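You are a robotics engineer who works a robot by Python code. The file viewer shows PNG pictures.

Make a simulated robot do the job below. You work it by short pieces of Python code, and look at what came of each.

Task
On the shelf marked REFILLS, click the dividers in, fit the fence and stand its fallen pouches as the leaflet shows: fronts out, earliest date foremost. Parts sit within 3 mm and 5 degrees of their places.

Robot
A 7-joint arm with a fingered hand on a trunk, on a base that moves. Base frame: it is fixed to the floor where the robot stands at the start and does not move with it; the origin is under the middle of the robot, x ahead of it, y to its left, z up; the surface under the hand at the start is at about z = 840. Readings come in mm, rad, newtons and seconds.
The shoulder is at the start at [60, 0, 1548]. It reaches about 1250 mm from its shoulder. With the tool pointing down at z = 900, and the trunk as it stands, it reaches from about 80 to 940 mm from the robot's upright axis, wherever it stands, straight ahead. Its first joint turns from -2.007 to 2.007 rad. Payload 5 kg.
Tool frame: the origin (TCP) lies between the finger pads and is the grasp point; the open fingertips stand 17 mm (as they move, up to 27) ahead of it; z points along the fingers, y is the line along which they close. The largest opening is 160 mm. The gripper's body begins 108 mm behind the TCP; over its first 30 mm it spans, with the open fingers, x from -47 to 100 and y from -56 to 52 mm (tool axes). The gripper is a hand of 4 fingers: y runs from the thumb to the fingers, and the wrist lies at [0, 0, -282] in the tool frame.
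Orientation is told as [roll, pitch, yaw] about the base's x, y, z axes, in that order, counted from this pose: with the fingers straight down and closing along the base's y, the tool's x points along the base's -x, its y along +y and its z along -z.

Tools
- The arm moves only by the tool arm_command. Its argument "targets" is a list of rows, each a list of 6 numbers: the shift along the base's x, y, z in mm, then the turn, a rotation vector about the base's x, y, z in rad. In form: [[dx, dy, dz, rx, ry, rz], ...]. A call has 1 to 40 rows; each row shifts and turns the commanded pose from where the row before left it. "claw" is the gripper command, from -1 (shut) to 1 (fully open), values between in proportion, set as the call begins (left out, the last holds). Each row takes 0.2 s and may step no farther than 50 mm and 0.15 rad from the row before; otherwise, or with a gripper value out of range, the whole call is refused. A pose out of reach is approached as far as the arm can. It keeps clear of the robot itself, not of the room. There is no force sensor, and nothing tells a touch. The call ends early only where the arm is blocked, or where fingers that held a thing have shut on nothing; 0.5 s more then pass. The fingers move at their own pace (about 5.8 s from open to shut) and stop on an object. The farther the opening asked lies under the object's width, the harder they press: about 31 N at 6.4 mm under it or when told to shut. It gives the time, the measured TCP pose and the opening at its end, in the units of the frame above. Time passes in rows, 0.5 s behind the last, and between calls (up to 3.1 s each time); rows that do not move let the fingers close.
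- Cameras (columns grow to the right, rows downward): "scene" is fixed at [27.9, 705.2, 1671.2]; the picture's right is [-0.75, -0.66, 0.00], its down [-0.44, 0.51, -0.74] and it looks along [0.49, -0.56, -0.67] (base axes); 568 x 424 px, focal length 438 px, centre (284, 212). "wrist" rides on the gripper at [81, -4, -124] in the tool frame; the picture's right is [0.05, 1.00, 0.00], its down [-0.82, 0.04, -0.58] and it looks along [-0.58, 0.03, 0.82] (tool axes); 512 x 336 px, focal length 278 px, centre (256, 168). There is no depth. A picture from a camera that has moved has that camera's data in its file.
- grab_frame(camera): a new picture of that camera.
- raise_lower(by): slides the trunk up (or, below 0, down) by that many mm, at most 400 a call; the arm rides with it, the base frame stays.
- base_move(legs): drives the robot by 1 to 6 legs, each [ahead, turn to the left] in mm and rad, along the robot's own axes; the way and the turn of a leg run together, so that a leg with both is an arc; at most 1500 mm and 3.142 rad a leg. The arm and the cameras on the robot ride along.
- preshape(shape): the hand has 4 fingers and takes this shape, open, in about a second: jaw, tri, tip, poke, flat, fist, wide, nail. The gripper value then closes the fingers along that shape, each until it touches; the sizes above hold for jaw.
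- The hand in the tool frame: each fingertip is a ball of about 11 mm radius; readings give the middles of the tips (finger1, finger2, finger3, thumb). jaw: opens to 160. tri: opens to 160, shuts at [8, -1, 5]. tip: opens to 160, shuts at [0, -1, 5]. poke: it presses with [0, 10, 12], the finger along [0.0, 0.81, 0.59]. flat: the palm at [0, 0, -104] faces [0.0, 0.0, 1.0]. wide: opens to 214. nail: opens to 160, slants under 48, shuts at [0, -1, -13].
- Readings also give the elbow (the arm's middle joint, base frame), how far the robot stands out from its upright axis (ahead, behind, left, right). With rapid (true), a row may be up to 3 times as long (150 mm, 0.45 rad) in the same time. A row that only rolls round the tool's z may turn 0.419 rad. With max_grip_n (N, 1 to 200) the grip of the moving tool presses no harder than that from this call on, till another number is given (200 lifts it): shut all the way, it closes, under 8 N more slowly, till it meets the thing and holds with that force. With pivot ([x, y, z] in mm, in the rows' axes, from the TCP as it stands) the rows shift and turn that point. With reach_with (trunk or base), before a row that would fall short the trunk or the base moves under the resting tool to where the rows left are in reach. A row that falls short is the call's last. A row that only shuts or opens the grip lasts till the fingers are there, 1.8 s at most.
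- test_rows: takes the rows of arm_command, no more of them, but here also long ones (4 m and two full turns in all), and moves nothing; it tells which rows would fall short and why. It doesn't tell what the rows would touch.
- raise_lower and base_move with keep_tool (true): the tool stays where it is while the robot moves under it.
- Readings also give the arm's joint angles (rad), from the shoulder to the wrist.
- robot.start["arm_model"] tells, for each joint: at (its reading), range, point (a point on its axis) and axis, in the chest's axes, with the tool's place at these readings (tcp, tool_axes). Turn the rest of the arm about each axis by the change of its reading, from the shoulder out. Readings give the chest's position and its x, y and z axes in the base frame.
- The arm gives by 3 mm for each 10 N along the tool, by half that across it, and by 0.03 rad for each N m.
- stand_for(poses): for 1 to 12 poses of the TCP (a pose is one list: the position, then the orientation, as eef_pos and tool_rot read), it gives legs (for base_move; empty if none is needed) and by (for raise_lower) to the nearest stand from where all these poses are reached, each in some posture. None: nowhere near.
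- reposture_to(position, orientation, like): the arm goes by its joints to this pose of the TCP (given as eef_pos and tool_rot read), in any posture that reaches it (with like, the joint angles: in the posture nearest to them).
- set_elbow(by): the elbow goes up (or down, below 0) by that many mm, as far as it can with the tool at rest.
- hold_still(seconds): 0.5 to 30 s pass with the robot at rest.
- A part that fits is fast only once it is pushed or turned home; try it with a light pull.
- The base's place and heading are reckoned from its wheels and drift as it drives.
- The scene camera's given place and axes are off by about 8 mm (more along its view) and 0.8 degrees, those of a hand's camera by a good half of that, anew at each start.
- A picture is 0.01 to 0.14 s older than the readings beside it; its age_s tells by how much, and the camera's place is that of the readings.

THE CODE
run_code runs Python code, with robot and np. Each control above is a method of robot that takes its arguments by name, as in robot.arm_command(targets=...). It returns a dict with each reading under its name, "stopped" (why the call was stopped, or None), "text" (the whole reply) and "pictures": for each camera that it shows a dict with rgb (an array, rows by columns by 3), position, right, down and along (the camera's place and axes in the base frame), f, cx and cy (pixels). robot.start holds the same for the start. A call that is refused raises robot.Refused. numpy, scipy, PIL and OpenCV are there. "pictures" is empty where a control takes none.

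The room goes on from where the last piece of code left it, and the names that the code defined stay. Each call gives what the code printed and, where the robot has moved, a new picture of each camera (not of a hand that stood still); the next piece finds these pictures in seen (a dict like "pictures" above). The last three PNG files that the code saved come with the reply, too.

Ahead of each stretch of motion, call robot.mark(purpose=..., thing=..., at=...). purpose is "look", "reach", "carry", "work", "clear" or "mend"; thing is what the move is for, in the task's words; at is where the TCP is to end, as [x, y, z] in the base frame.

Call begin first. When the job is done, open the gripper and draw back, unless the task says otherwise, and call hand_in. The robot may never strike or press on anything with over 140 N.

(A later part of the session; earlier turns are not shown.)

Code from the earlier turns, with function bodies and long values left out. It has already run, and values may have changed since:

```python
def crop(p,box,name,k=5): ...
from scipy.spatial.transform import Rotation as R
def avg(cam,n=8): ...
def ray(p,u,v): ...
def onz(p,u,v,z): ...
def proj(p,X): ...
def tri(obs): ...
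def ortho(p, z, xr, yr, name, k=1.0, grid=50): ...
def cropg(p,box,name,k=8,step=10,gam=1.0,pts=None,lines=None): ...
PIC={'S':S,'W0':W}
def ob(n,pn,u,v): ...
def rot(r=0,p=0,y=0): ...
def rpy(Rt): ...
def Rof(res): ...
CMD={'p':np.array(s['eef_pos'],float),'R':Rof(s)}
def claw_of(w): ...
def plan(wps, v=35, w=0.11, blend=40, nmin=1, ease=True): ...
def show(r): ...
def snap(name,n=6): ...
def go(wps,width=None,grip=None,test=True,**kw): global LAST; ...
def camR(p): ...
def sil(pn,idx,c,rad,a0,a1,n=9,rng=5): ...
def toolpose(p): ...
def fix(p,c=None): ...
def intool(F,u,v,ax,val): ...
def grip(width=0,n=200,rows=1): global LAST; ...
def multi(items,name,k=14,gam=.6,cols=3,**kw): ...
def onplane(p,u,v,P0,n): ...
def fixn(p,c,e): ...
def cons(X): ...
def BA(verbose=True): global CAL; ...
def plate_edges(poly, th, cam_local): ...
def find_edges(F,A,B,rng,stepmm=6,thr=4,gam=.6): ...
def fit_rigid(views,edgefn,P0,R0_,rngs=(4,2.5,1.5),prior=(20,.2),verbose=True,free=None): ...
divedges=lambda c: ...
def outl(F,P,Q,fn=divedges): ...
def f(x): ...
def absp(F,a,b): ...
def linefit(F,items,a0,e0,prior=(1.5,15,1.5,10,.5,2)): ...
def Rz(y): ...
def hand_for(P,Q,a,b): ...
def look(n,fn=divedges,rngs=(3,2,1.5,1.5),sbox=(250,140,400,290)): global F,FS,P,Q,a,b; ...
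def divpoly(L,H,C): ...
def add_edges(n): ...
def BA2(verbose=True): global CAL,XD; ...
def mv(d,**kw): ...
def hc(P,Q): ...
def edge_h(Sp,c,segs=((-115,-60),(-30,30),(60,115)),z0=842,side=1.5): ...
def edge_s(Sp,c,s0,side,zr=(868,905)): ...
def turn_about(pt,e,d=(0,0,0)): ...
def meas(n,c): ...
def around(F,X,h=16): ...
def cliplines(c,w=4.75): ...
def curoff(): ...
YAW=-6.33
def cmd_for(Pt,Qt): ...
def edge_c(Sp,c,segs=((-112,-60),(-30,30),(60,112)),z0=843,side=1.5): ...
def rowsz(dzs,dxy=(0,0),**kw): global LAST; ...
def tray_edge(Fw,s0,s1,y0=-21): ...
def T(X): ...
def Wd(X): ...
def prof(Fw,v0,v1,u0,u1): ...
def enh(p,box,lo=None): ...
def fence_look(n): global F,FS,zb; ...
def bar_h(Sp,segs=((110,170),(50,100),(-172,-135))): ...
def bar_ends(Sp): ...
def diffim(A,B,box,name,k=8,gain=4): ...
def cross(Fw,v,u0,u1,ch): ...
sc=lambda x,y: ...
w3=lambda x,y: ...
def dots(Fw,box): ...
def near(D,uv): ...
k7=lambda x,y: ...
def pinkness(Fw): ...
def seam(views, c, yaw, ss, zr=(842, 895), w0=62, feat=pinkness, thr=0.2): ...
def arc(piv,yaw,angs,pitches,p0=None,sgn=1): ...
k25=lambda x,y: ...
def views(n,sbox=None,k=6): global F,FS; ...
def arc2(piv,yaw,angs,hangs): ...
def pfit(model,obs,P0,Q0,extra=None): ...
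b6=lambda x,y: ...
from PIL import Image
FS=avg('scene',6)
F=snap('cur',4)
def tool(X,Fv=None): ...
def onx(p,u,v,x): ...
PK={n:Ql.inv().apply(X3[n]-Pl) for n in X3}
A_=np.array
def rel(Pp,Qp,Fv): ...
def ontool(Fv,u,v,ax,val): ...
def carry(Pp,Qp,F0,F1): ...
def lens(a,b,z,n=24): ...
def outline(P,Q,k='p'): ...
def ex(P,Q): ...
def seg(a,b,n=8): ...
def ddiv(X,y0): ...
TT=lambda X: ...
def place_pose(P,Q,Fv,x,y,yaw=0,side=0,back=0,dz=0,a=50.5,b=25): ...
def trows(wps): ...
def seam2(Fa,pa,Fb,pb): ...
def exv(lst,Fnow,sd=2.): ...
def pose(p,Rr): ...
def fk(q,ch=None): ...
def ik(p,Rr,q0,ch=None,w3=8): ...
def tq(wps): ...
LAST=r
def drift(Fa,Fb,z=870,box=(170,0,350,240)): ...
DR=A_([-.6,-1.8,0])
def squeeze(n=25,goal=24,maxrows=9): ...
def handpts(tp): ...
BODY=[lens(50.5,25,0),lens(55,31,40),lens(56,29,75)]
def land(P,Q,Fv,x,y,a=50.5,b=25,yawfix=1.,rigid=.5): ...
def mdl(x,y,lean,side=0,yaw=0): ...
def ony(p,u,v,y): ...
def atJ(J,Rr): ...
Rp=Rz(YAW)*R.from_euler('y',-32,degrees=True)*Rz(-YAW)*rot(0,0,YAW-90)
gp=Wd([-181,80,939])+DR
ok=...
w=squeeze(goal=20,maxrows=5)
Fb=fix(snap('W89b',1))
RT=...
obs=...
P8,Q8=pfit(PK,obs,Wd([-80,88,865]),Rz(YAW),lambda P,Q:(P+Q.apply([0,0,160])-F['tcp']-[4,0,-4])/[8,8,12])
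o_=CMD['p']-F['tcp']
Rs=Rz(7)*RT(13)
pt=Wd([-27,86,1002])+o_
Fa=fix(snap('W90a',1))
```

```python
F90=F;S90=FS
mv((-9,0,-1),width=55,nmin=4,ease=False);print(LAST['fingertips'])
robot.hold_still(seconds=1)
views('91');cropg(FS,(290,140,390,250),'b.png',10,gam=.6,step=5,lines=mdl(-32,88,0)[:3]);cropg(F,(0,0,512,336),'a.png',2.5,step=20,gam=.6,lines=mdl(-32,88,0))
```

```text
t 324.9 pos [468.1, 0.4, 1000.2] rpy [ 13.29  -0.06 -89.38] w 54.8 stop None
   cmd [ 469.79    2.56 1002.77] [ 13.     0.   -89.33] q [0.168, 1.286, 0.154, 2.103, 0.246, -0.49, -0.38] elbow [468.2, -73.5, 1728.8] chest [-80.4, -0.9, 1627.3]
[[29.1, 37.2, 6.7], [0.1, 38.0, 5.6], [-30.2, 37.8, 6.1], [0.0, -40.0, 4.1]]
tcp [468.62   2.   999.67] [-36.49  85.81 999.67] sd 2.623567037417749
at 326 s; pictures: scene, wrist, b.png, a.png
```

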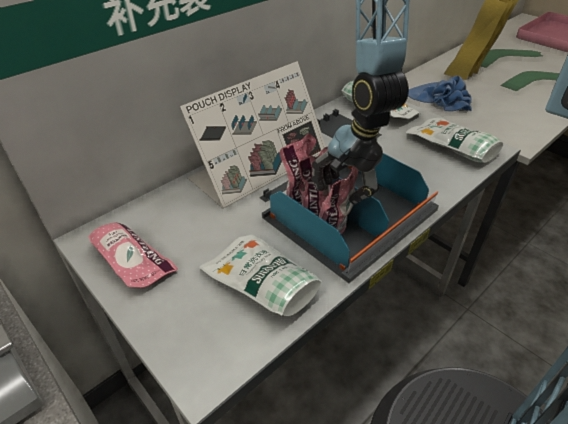

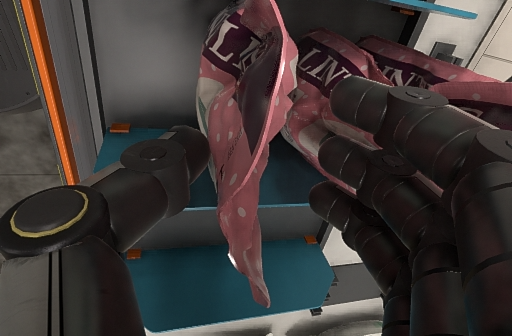

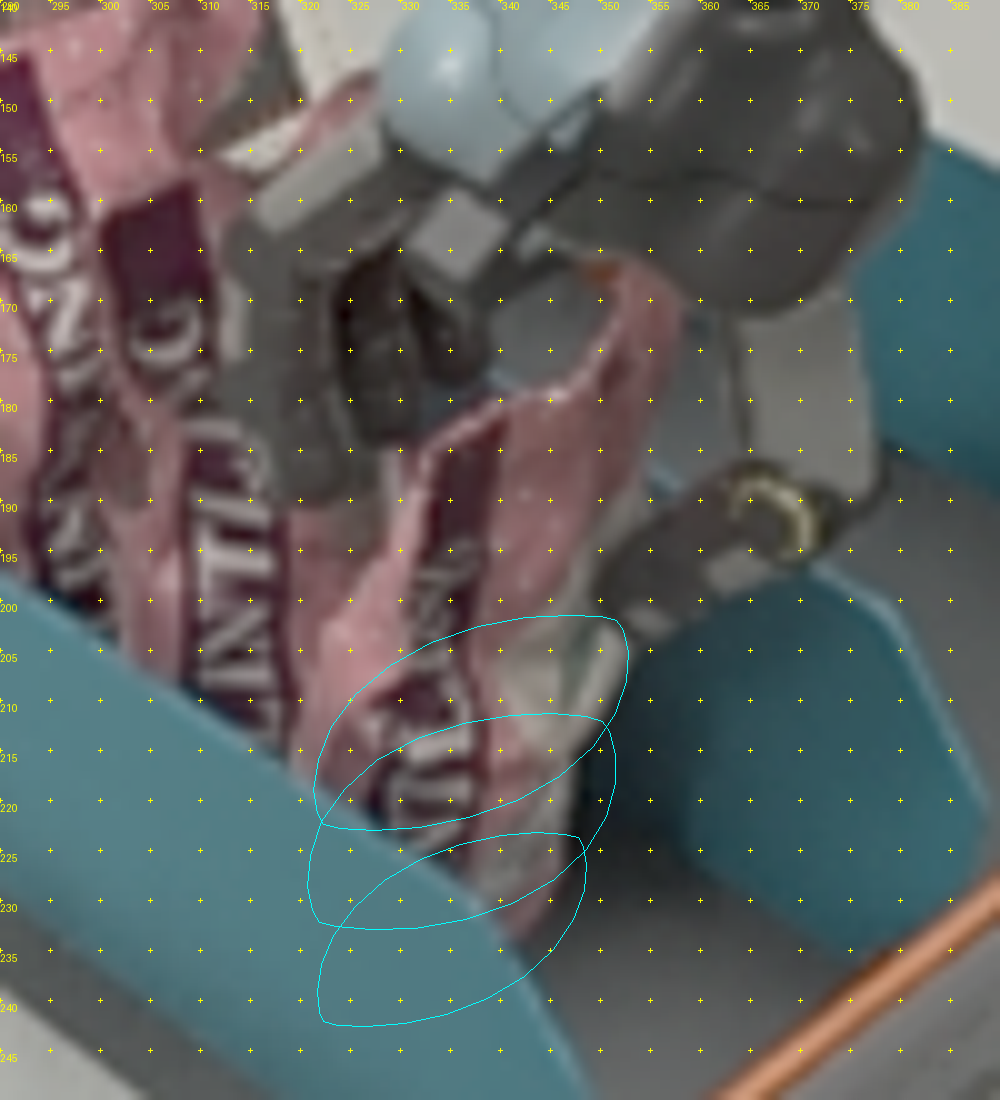

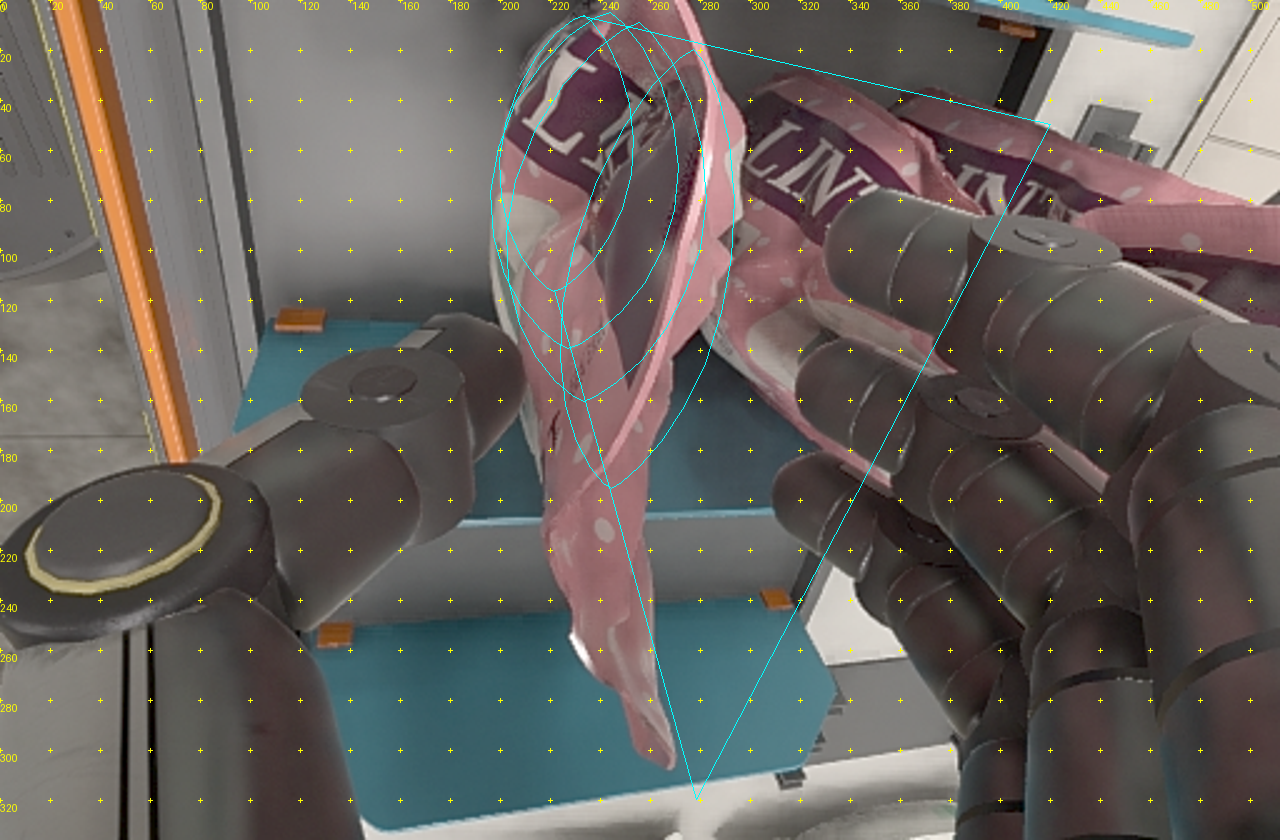

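```python
robot.mark(purpose="mend",thing="pink pouch 17 JUL 28",at=[float(x) for x in Wd([-16,88,990])])
o_=CMD['p']-F['tcp']
go([(Wd([-41,89,992])+o_,None)],width=0,grip=25,nmin=3,ease=False)
w=squeeze(goal=16,maxrows=3)
Rs=Rz(2)*RT(20)
go([(Wd([-42,88,1006])+o_,Rz(2)*RT(13)),(Wd([-46,86,1006])+o_,None),(Wd([-44,86,993])+o_,None)],v=5,w=.04,blend=2)
Fa=fix(snap('W92a',1));Sa=fix(avg('scene',1))
go([(Wd([-18,86,981])+o_,Rs)],v=5,w=.04)
views('92');print(F['tips']);cropg(FS,(290,140,390,250),'b.png',10,gam=.6,step=5,lines=mdl(-42,88,9)[:3]);cropg(F,(0,0,512,336),'a.png',2.5,step=20,gam=.6,lines=mdl(-42,88,9));cropg(Sa,(290,140,390,250),'c.png',10,gam=.6,step=5,lines=mdl(-42,88,0)[:3])
```

```text
t 327.1 pos [464.5, 5.9, 993.7] rpy [ 13.41  -0.06 -89.38] w 33.1 stop None
   cmd [465.66   6.22 995.09] [ 13.     0.   -89.33] q [0.162, 1.306, 0.155, 2.098, 0.246, -0.504, -0.377] elbow [468.7, -74.5, 1720.0] chest [-80.6, -0.8, 1627.3]
328.1 17.1 [ 22.4  16.5  11.7 -26.6]
328.9 12.4 [ 21.8   7.1   3.7 -28. ]
t 331.3 pos [462.2, 1.6, 995.2] rpy [ 13.24  -0.4  -94.37] w 5.2 stop None
   cmd [462.35   3.57 996.09] [ 13.     0.   -94.33] q [0.154, 1.302, 0.159, 2.105, 0.305, -0.515, -0.335] elbow [467.5, -70.0, 1719.3] chest [-80.3, -0.9, 1627.3]
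t 333.3 pos [485.6, 0.2, 985.4] rpy [ 20.    -0.06 -94.54] w 4.8 stop None
   cmd [488.19   0.71 984.09] [ 20.     0.   -94.33] q [0.197, 1.351, 0.19, 2.087, 0.248, -0.661, -0.33] elbow [468.1, -87.4, 1695.7] chest [-82.2, 0.1, 1629.1]
tcp [485.08   1.43 985.87] [-20.08  87.06 985.87] sd 4.520782722551916
[[ 30.   11.6   5.1]
 [  0.    9.2   8.7]
 [-30.2  -4.    3.5]
 [ -0.2 -16.2   2. ]]
at 334 s; pictures: scene, wrist, b.png, a.png, c.png
```

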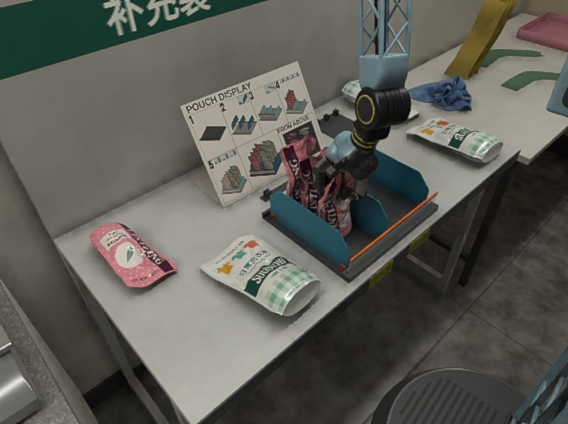

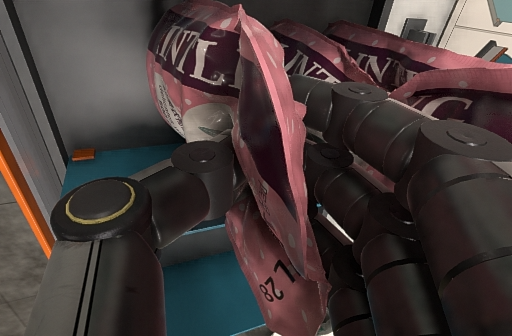

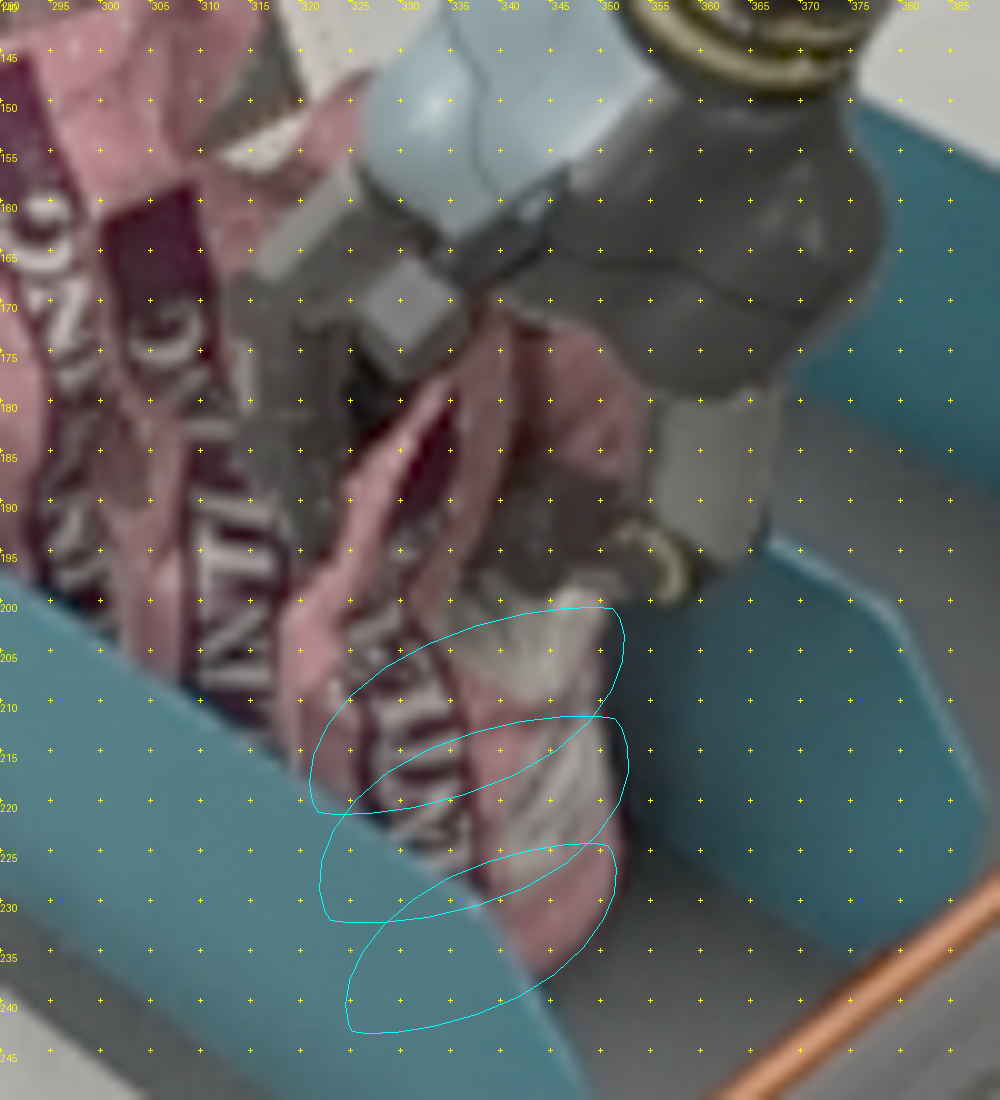

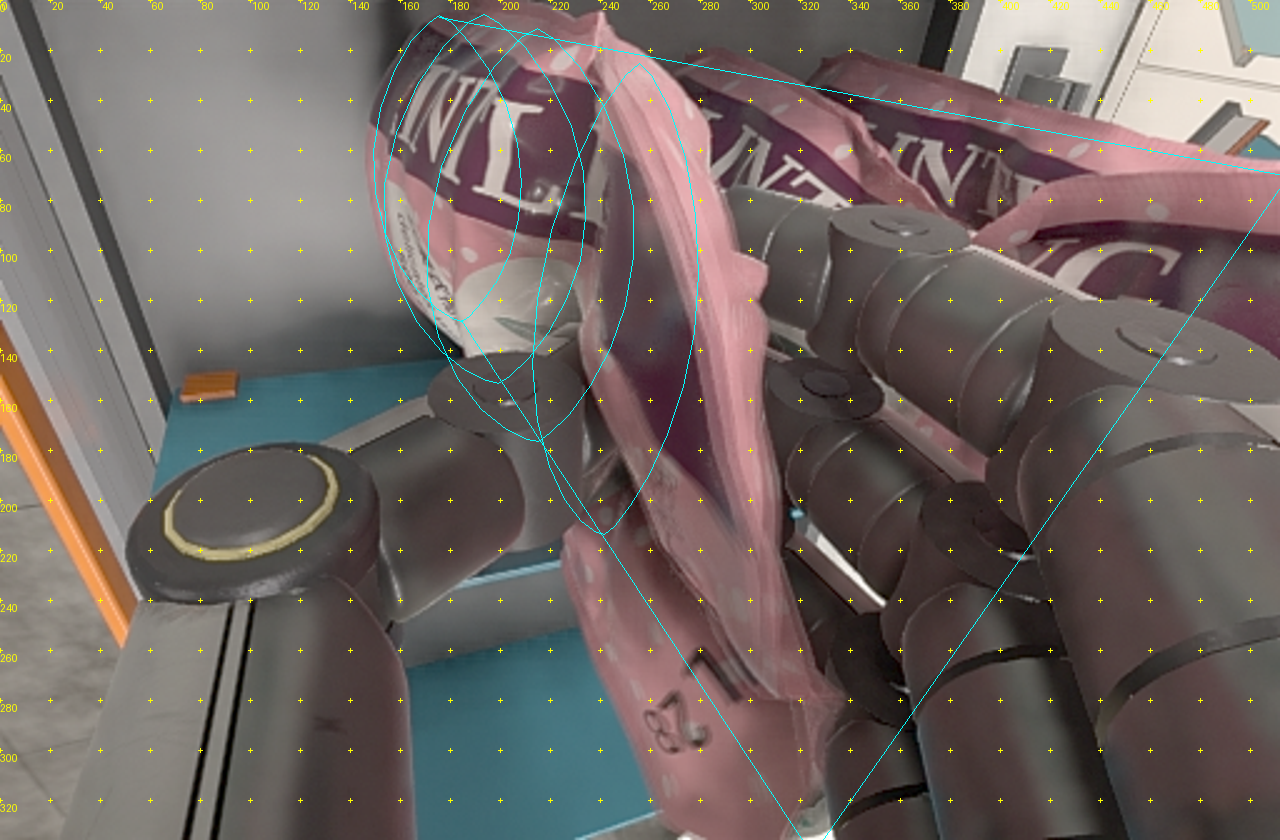

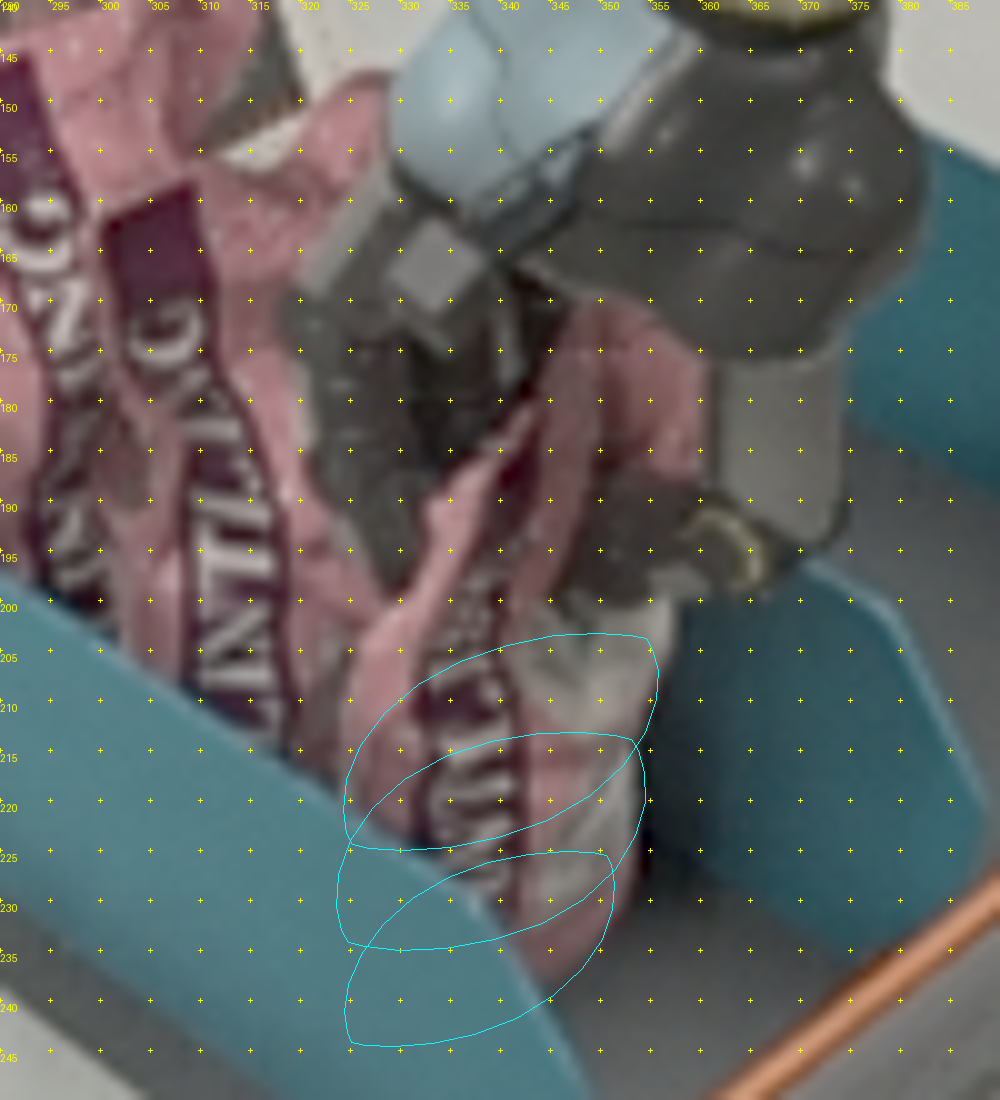

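```python
F92=F;S92=FS
mv((-5,0,1),width=44,nmin=6,ease=False);print(LAST['fingertips'])
robot.hold_still(seconds=1)
views('93');cropg(FS,(290,140,390,250),'b.png',10,gam=.6,step=5,lines=mdl(-42,88,4)[:3]);cropg(F,(0,0,512,336),'a.png',2.5,step=20,gam=.6,lines=mdl(-42,88,4))
```

```text
t 336.2 pos [482.6, -1.5, 983.6] rpy [ 20.17  -0.17 -94.54] w 30.0 stop None
   cmd [483.22   1.26 985.09] [ 20.     0.   -94.33] q [0.201, 1.358, 0.188, 2.089, 0.241, -0.668, -0.328] elbow [467.2, -90.3, 1695.3] chest [-82.1, -0.4, 1629.1]
[[29.6, 28.6, 6.6], [0.4, 25.8, 5.4], [-29.1, 26.2, 5.8], [0.8, -25.6, 3.6]]
tcp [482.68   0.15 984.12] [-22.33  85.53 984.12] sd 2.41962346737641
at 337 s; pictures: scene, wrist, b.png, a.png
```

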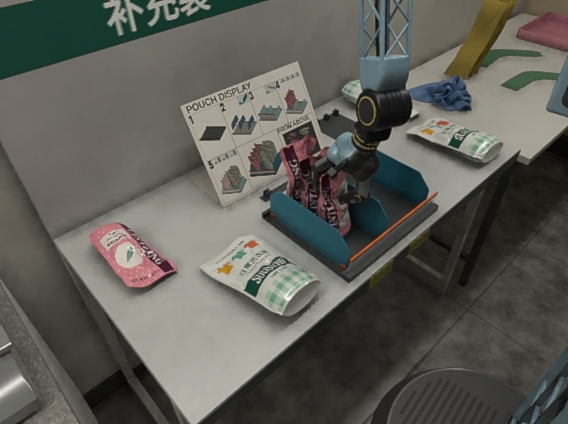

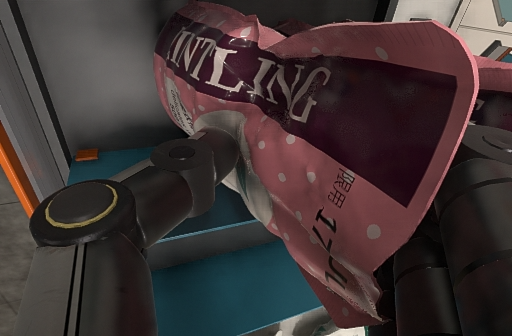

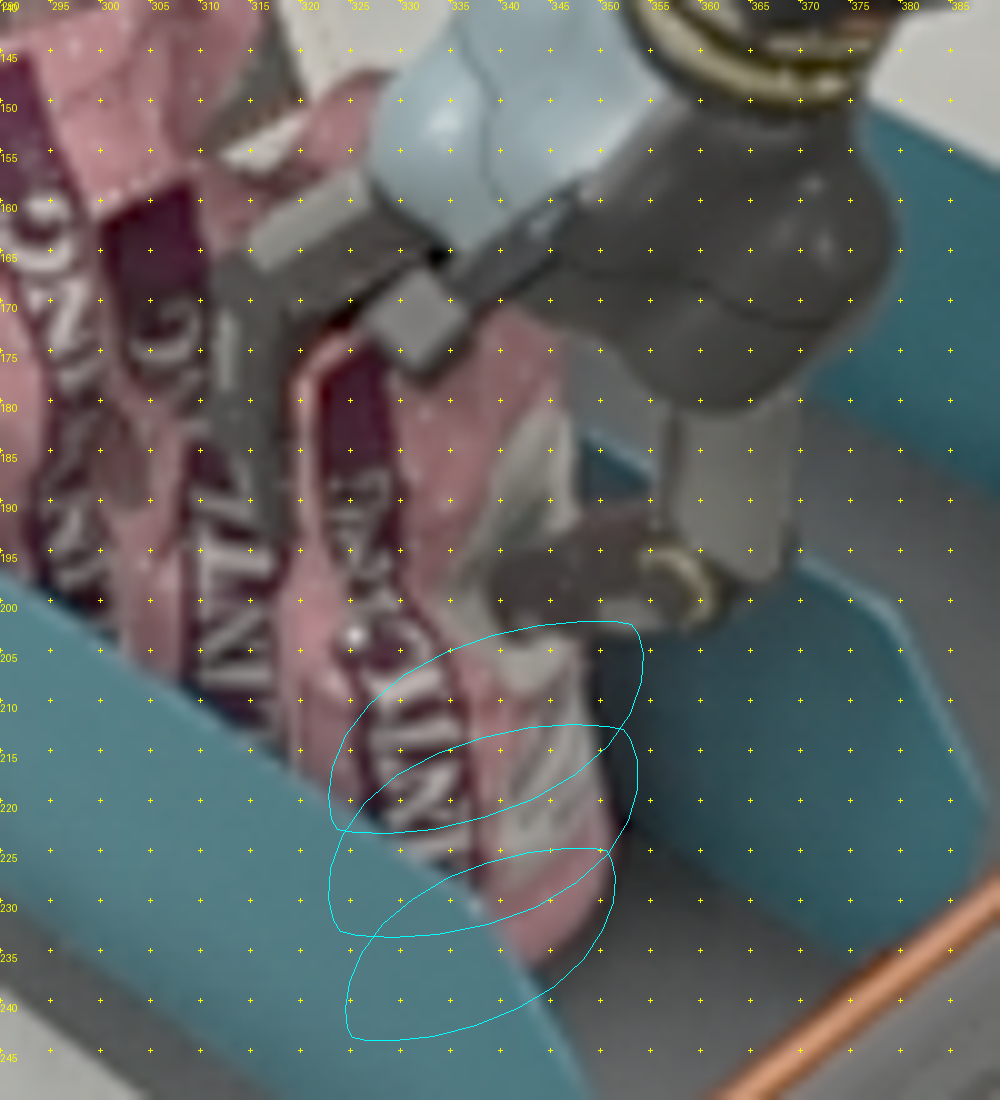

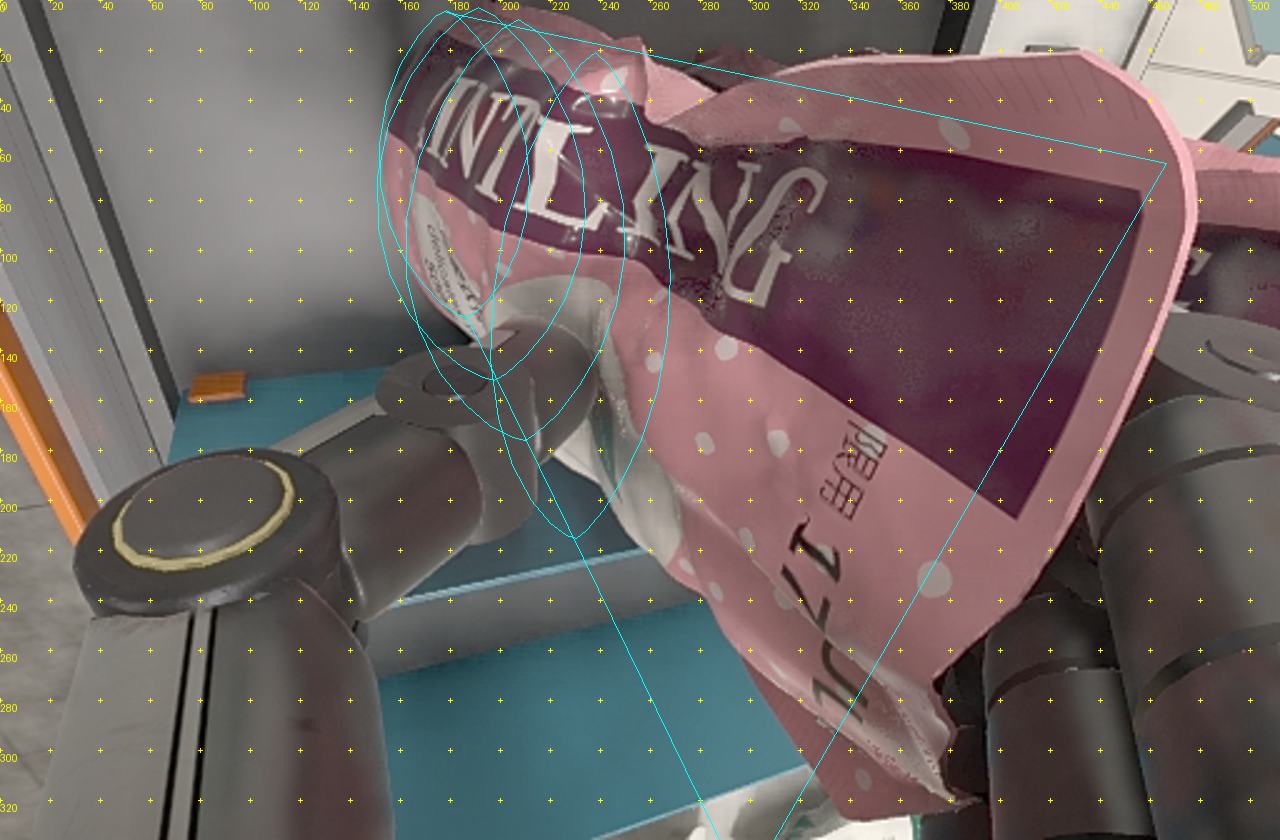

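```python
mv((-9,0,0),width=58,nmin=5,ease=False);print(LAST['fingertips'])
robot.hold_still(seconds=1)
views('94');cropg(FS,(290,140,390,250),'b.png',10,gam=.6,step=5,lines=mdl(-42,88,4)[:3]);cropg(F,(0,0,512,336),'a.png',2.5,step=20,gam=.6,lines=mdl(-42,88,4))
```

```text
t 338.8 pos [473.5, 2.1, 983.5] rpy [ 20.23  -0.23 -94.42] w 61.2 stop None
   cmd [474.28   2.25 985.09] [ 20.     0.   -94.33] q [0.199, 1.361, 0.19, 2.107, 0.239, -0.693, -0.323] elbow [466.7, -89.5, 1692.6] chest [-81.9, -0.2, 1629.1]
[[29.7, 40.2, 7.0], [0.2, 39.1, 7.4], [-29.6, 37.8, 6.3], [0.3, -45.0, 4.0]]
tcp [473.74   2.1  983.79] [-31.42  86.48 983.79] sd 1.0672832537784263
at 340 s; pictures: scene, wrist, b.png, a.png
```

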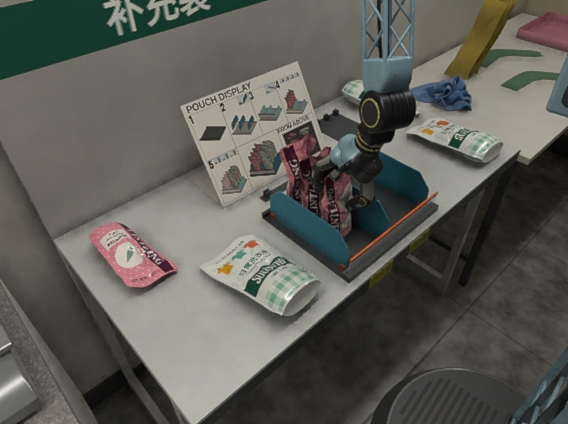

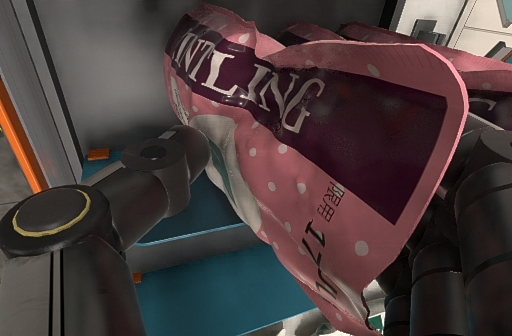

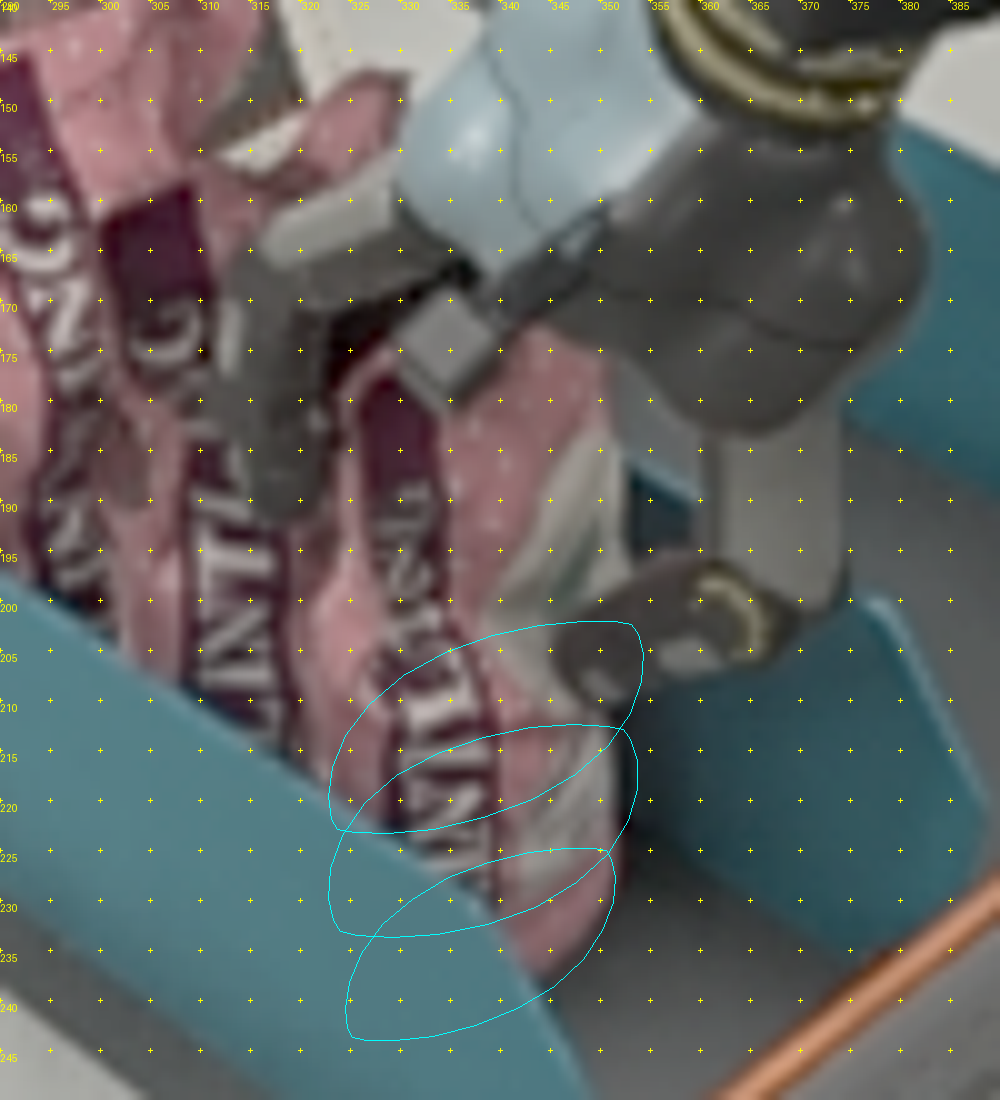

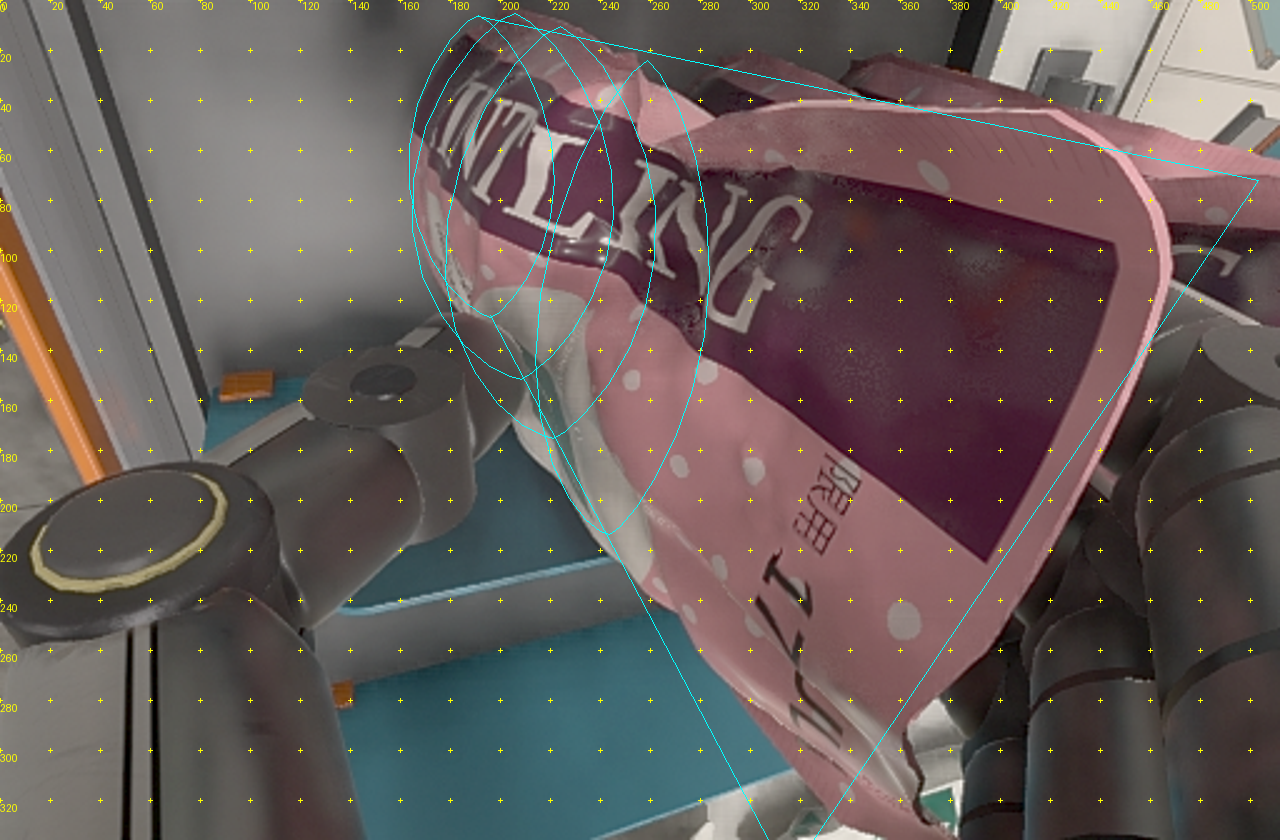

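```python
F94=F;S94=FS
robot.mark(purpose="clear",thing="pink pouch 17 JUL 28",at=[float(x) for x in CMD['p']+[-10,0,110]])
mv((-6,0,18),width=68,nmin=4,ease=False);print(LAST['fingertips'])
robot.hold_still(seconds=1.5)
views('95');cropg(FS,(290,140,390,250),'b.png',10,gam=.6,step=5,lines=mdl(-42,88,4)[:3]);cropg(F,(0,0,512,336),'a.png',2.5,step=20,gam=.6,lines=mdl(-42,88,4))
```

```text
t 341.1 pos [467.0, 1.7, 1001.8] rpy [ 20.23  -0.17 -94.42] w 68.3 stop None
   cmd [ 468.31    2.91 1003.09] [ 20.     0.   -94.33] q [0.201, 1.33, 0.194, 2.15, 0.239, -0.703, -0.318] elbow [468.2, -90.0, 1709.1] chest [-80.9, -0.4, 1629.3]
[[30.5, 44.9, 7.1], [0.6, 43.9, 7.0], [-29.8, 44.7, 5.8], [0.4, -47.4, 4.6]]
tcp [ 467.81    3.15 1001.74] [ -37.43   86.87 1001.74] sd 4.9927441806941255
at 343 s; pictures: scene, wrist, b.png, a.png
```

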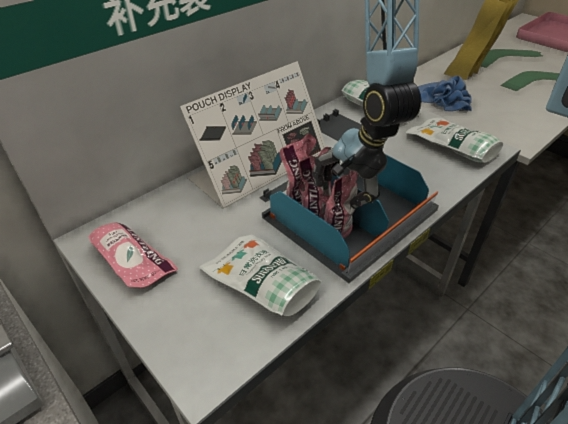

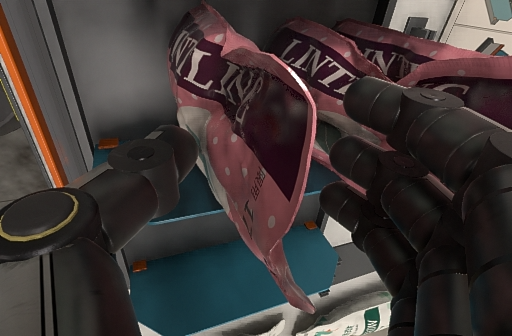

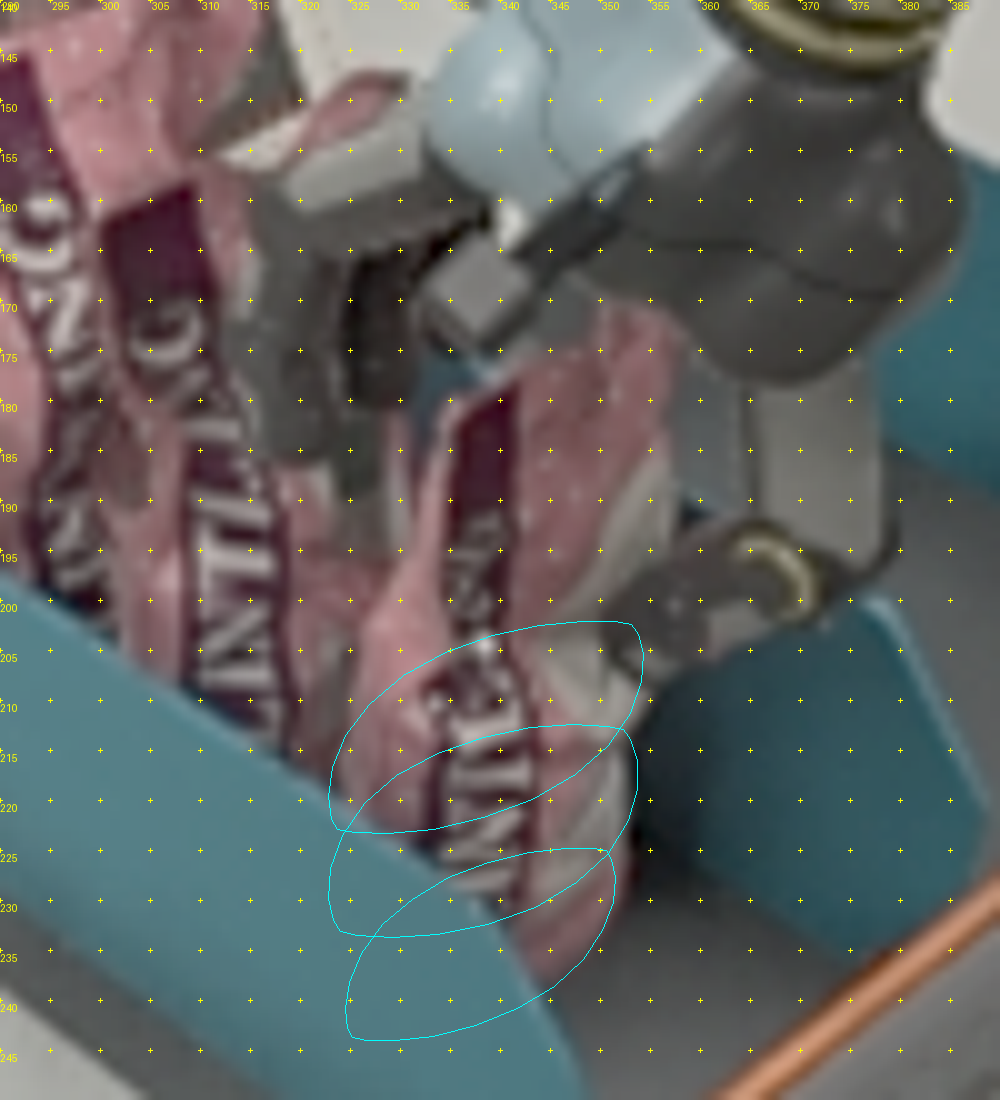

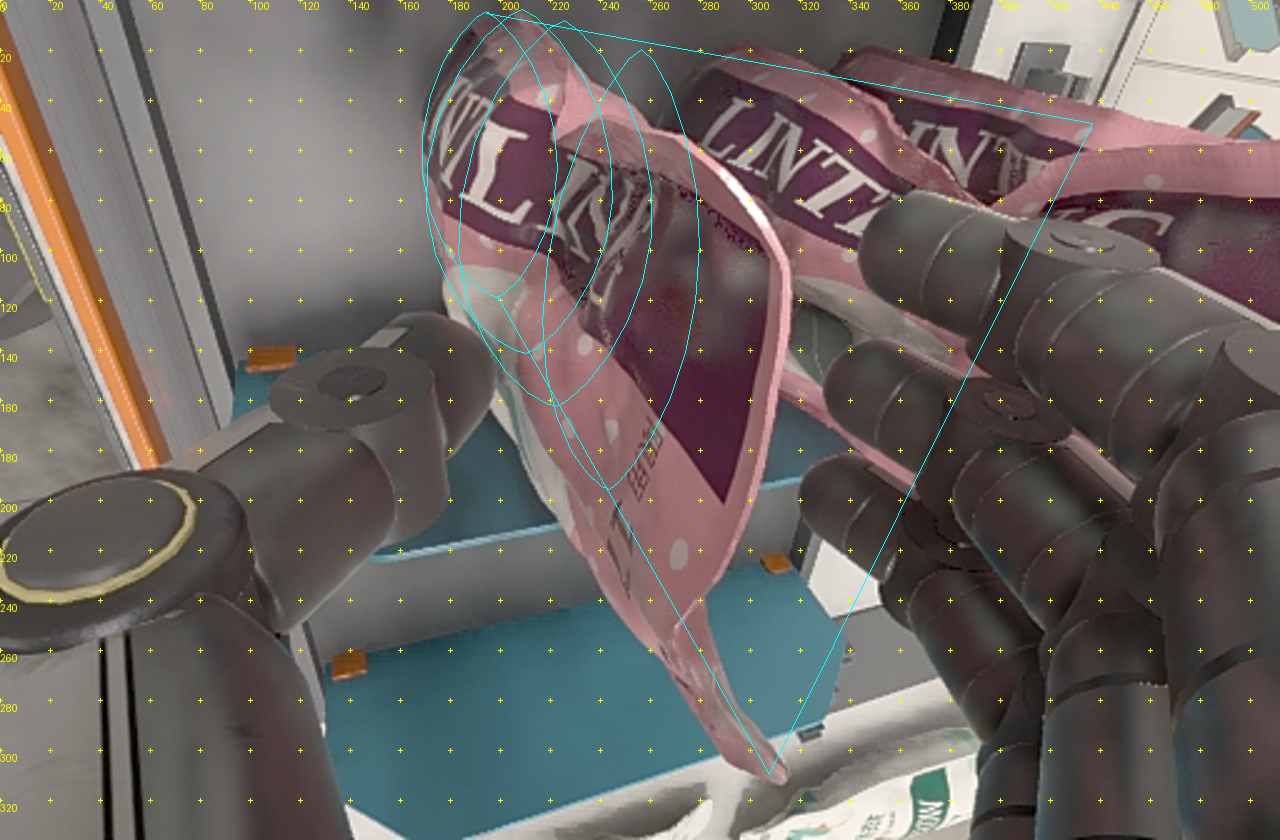

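```python
F95=F;S95=FS
robot.mark(purpose="mend",thing="pink pouch 17 JUL 28",at=[float(x) for x in CMD['p']+[-30,0,0]])
mv((-14,0,0),v=4);robot.hold_still(seconds=1)
Fa=fix(snap('W96a',2));Sa=fix(avg('scene',2))
mv((-14,0,0),v=4);robot.hold_still(seconds=1)
views('96')
def strip(ps,box,name,k,gam=.6):
    ims=[]
    for p in ps: cropg(p,box,'/tmp/t.png',k,gam=gam,step=10 if p['f']>400 else 40);ims.append(np.array(Image.open('/tmp/t.png')))
    Image.fromarray(np.hstack(ims)).save(name)
strip([S95,Sa,FS],(315,155,385,245),'b.png',7);strip([F95,Fa,F],(100,0,360,336),'a.png',2)
```

```text
t 344.1 pos [453.8, 3.1, 1001.6] rpy [ 20.23  -0.17 -94.42] w 67.5 stop None
   cmd [ 454.4     4.45 1003.09] [ 20.     0.   -94.33] q [0.204, 1.337, 0.194, 2.173, 0.23, -0.733, -0.311] elbow [466.0, -90.2, 1703.1] chest [-80.9, -0.2, 1629.3]
t 346.9 pos [440.7, 4.6, 1000.8] rpy [ 20.23  -0.23 -94.42] w 67.5 stop None
   cmd [ 440.48    6.   1003.09] [ 20.     0.   -94.33] q [0.206, 1.346, 0.195, 2.197, 0.223, -0.764, -0.304] elbow [469.0, -95.2, 1699.4] chest [-81.0, -0.1, 1629.3]
tcp [ 439.18    4.89 1001.27] [ -66.08   85.44 1001.27] sd 1.7200672426486336
at 348 s; pictures: scene, wrist, b.png, t.png, a.png
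```

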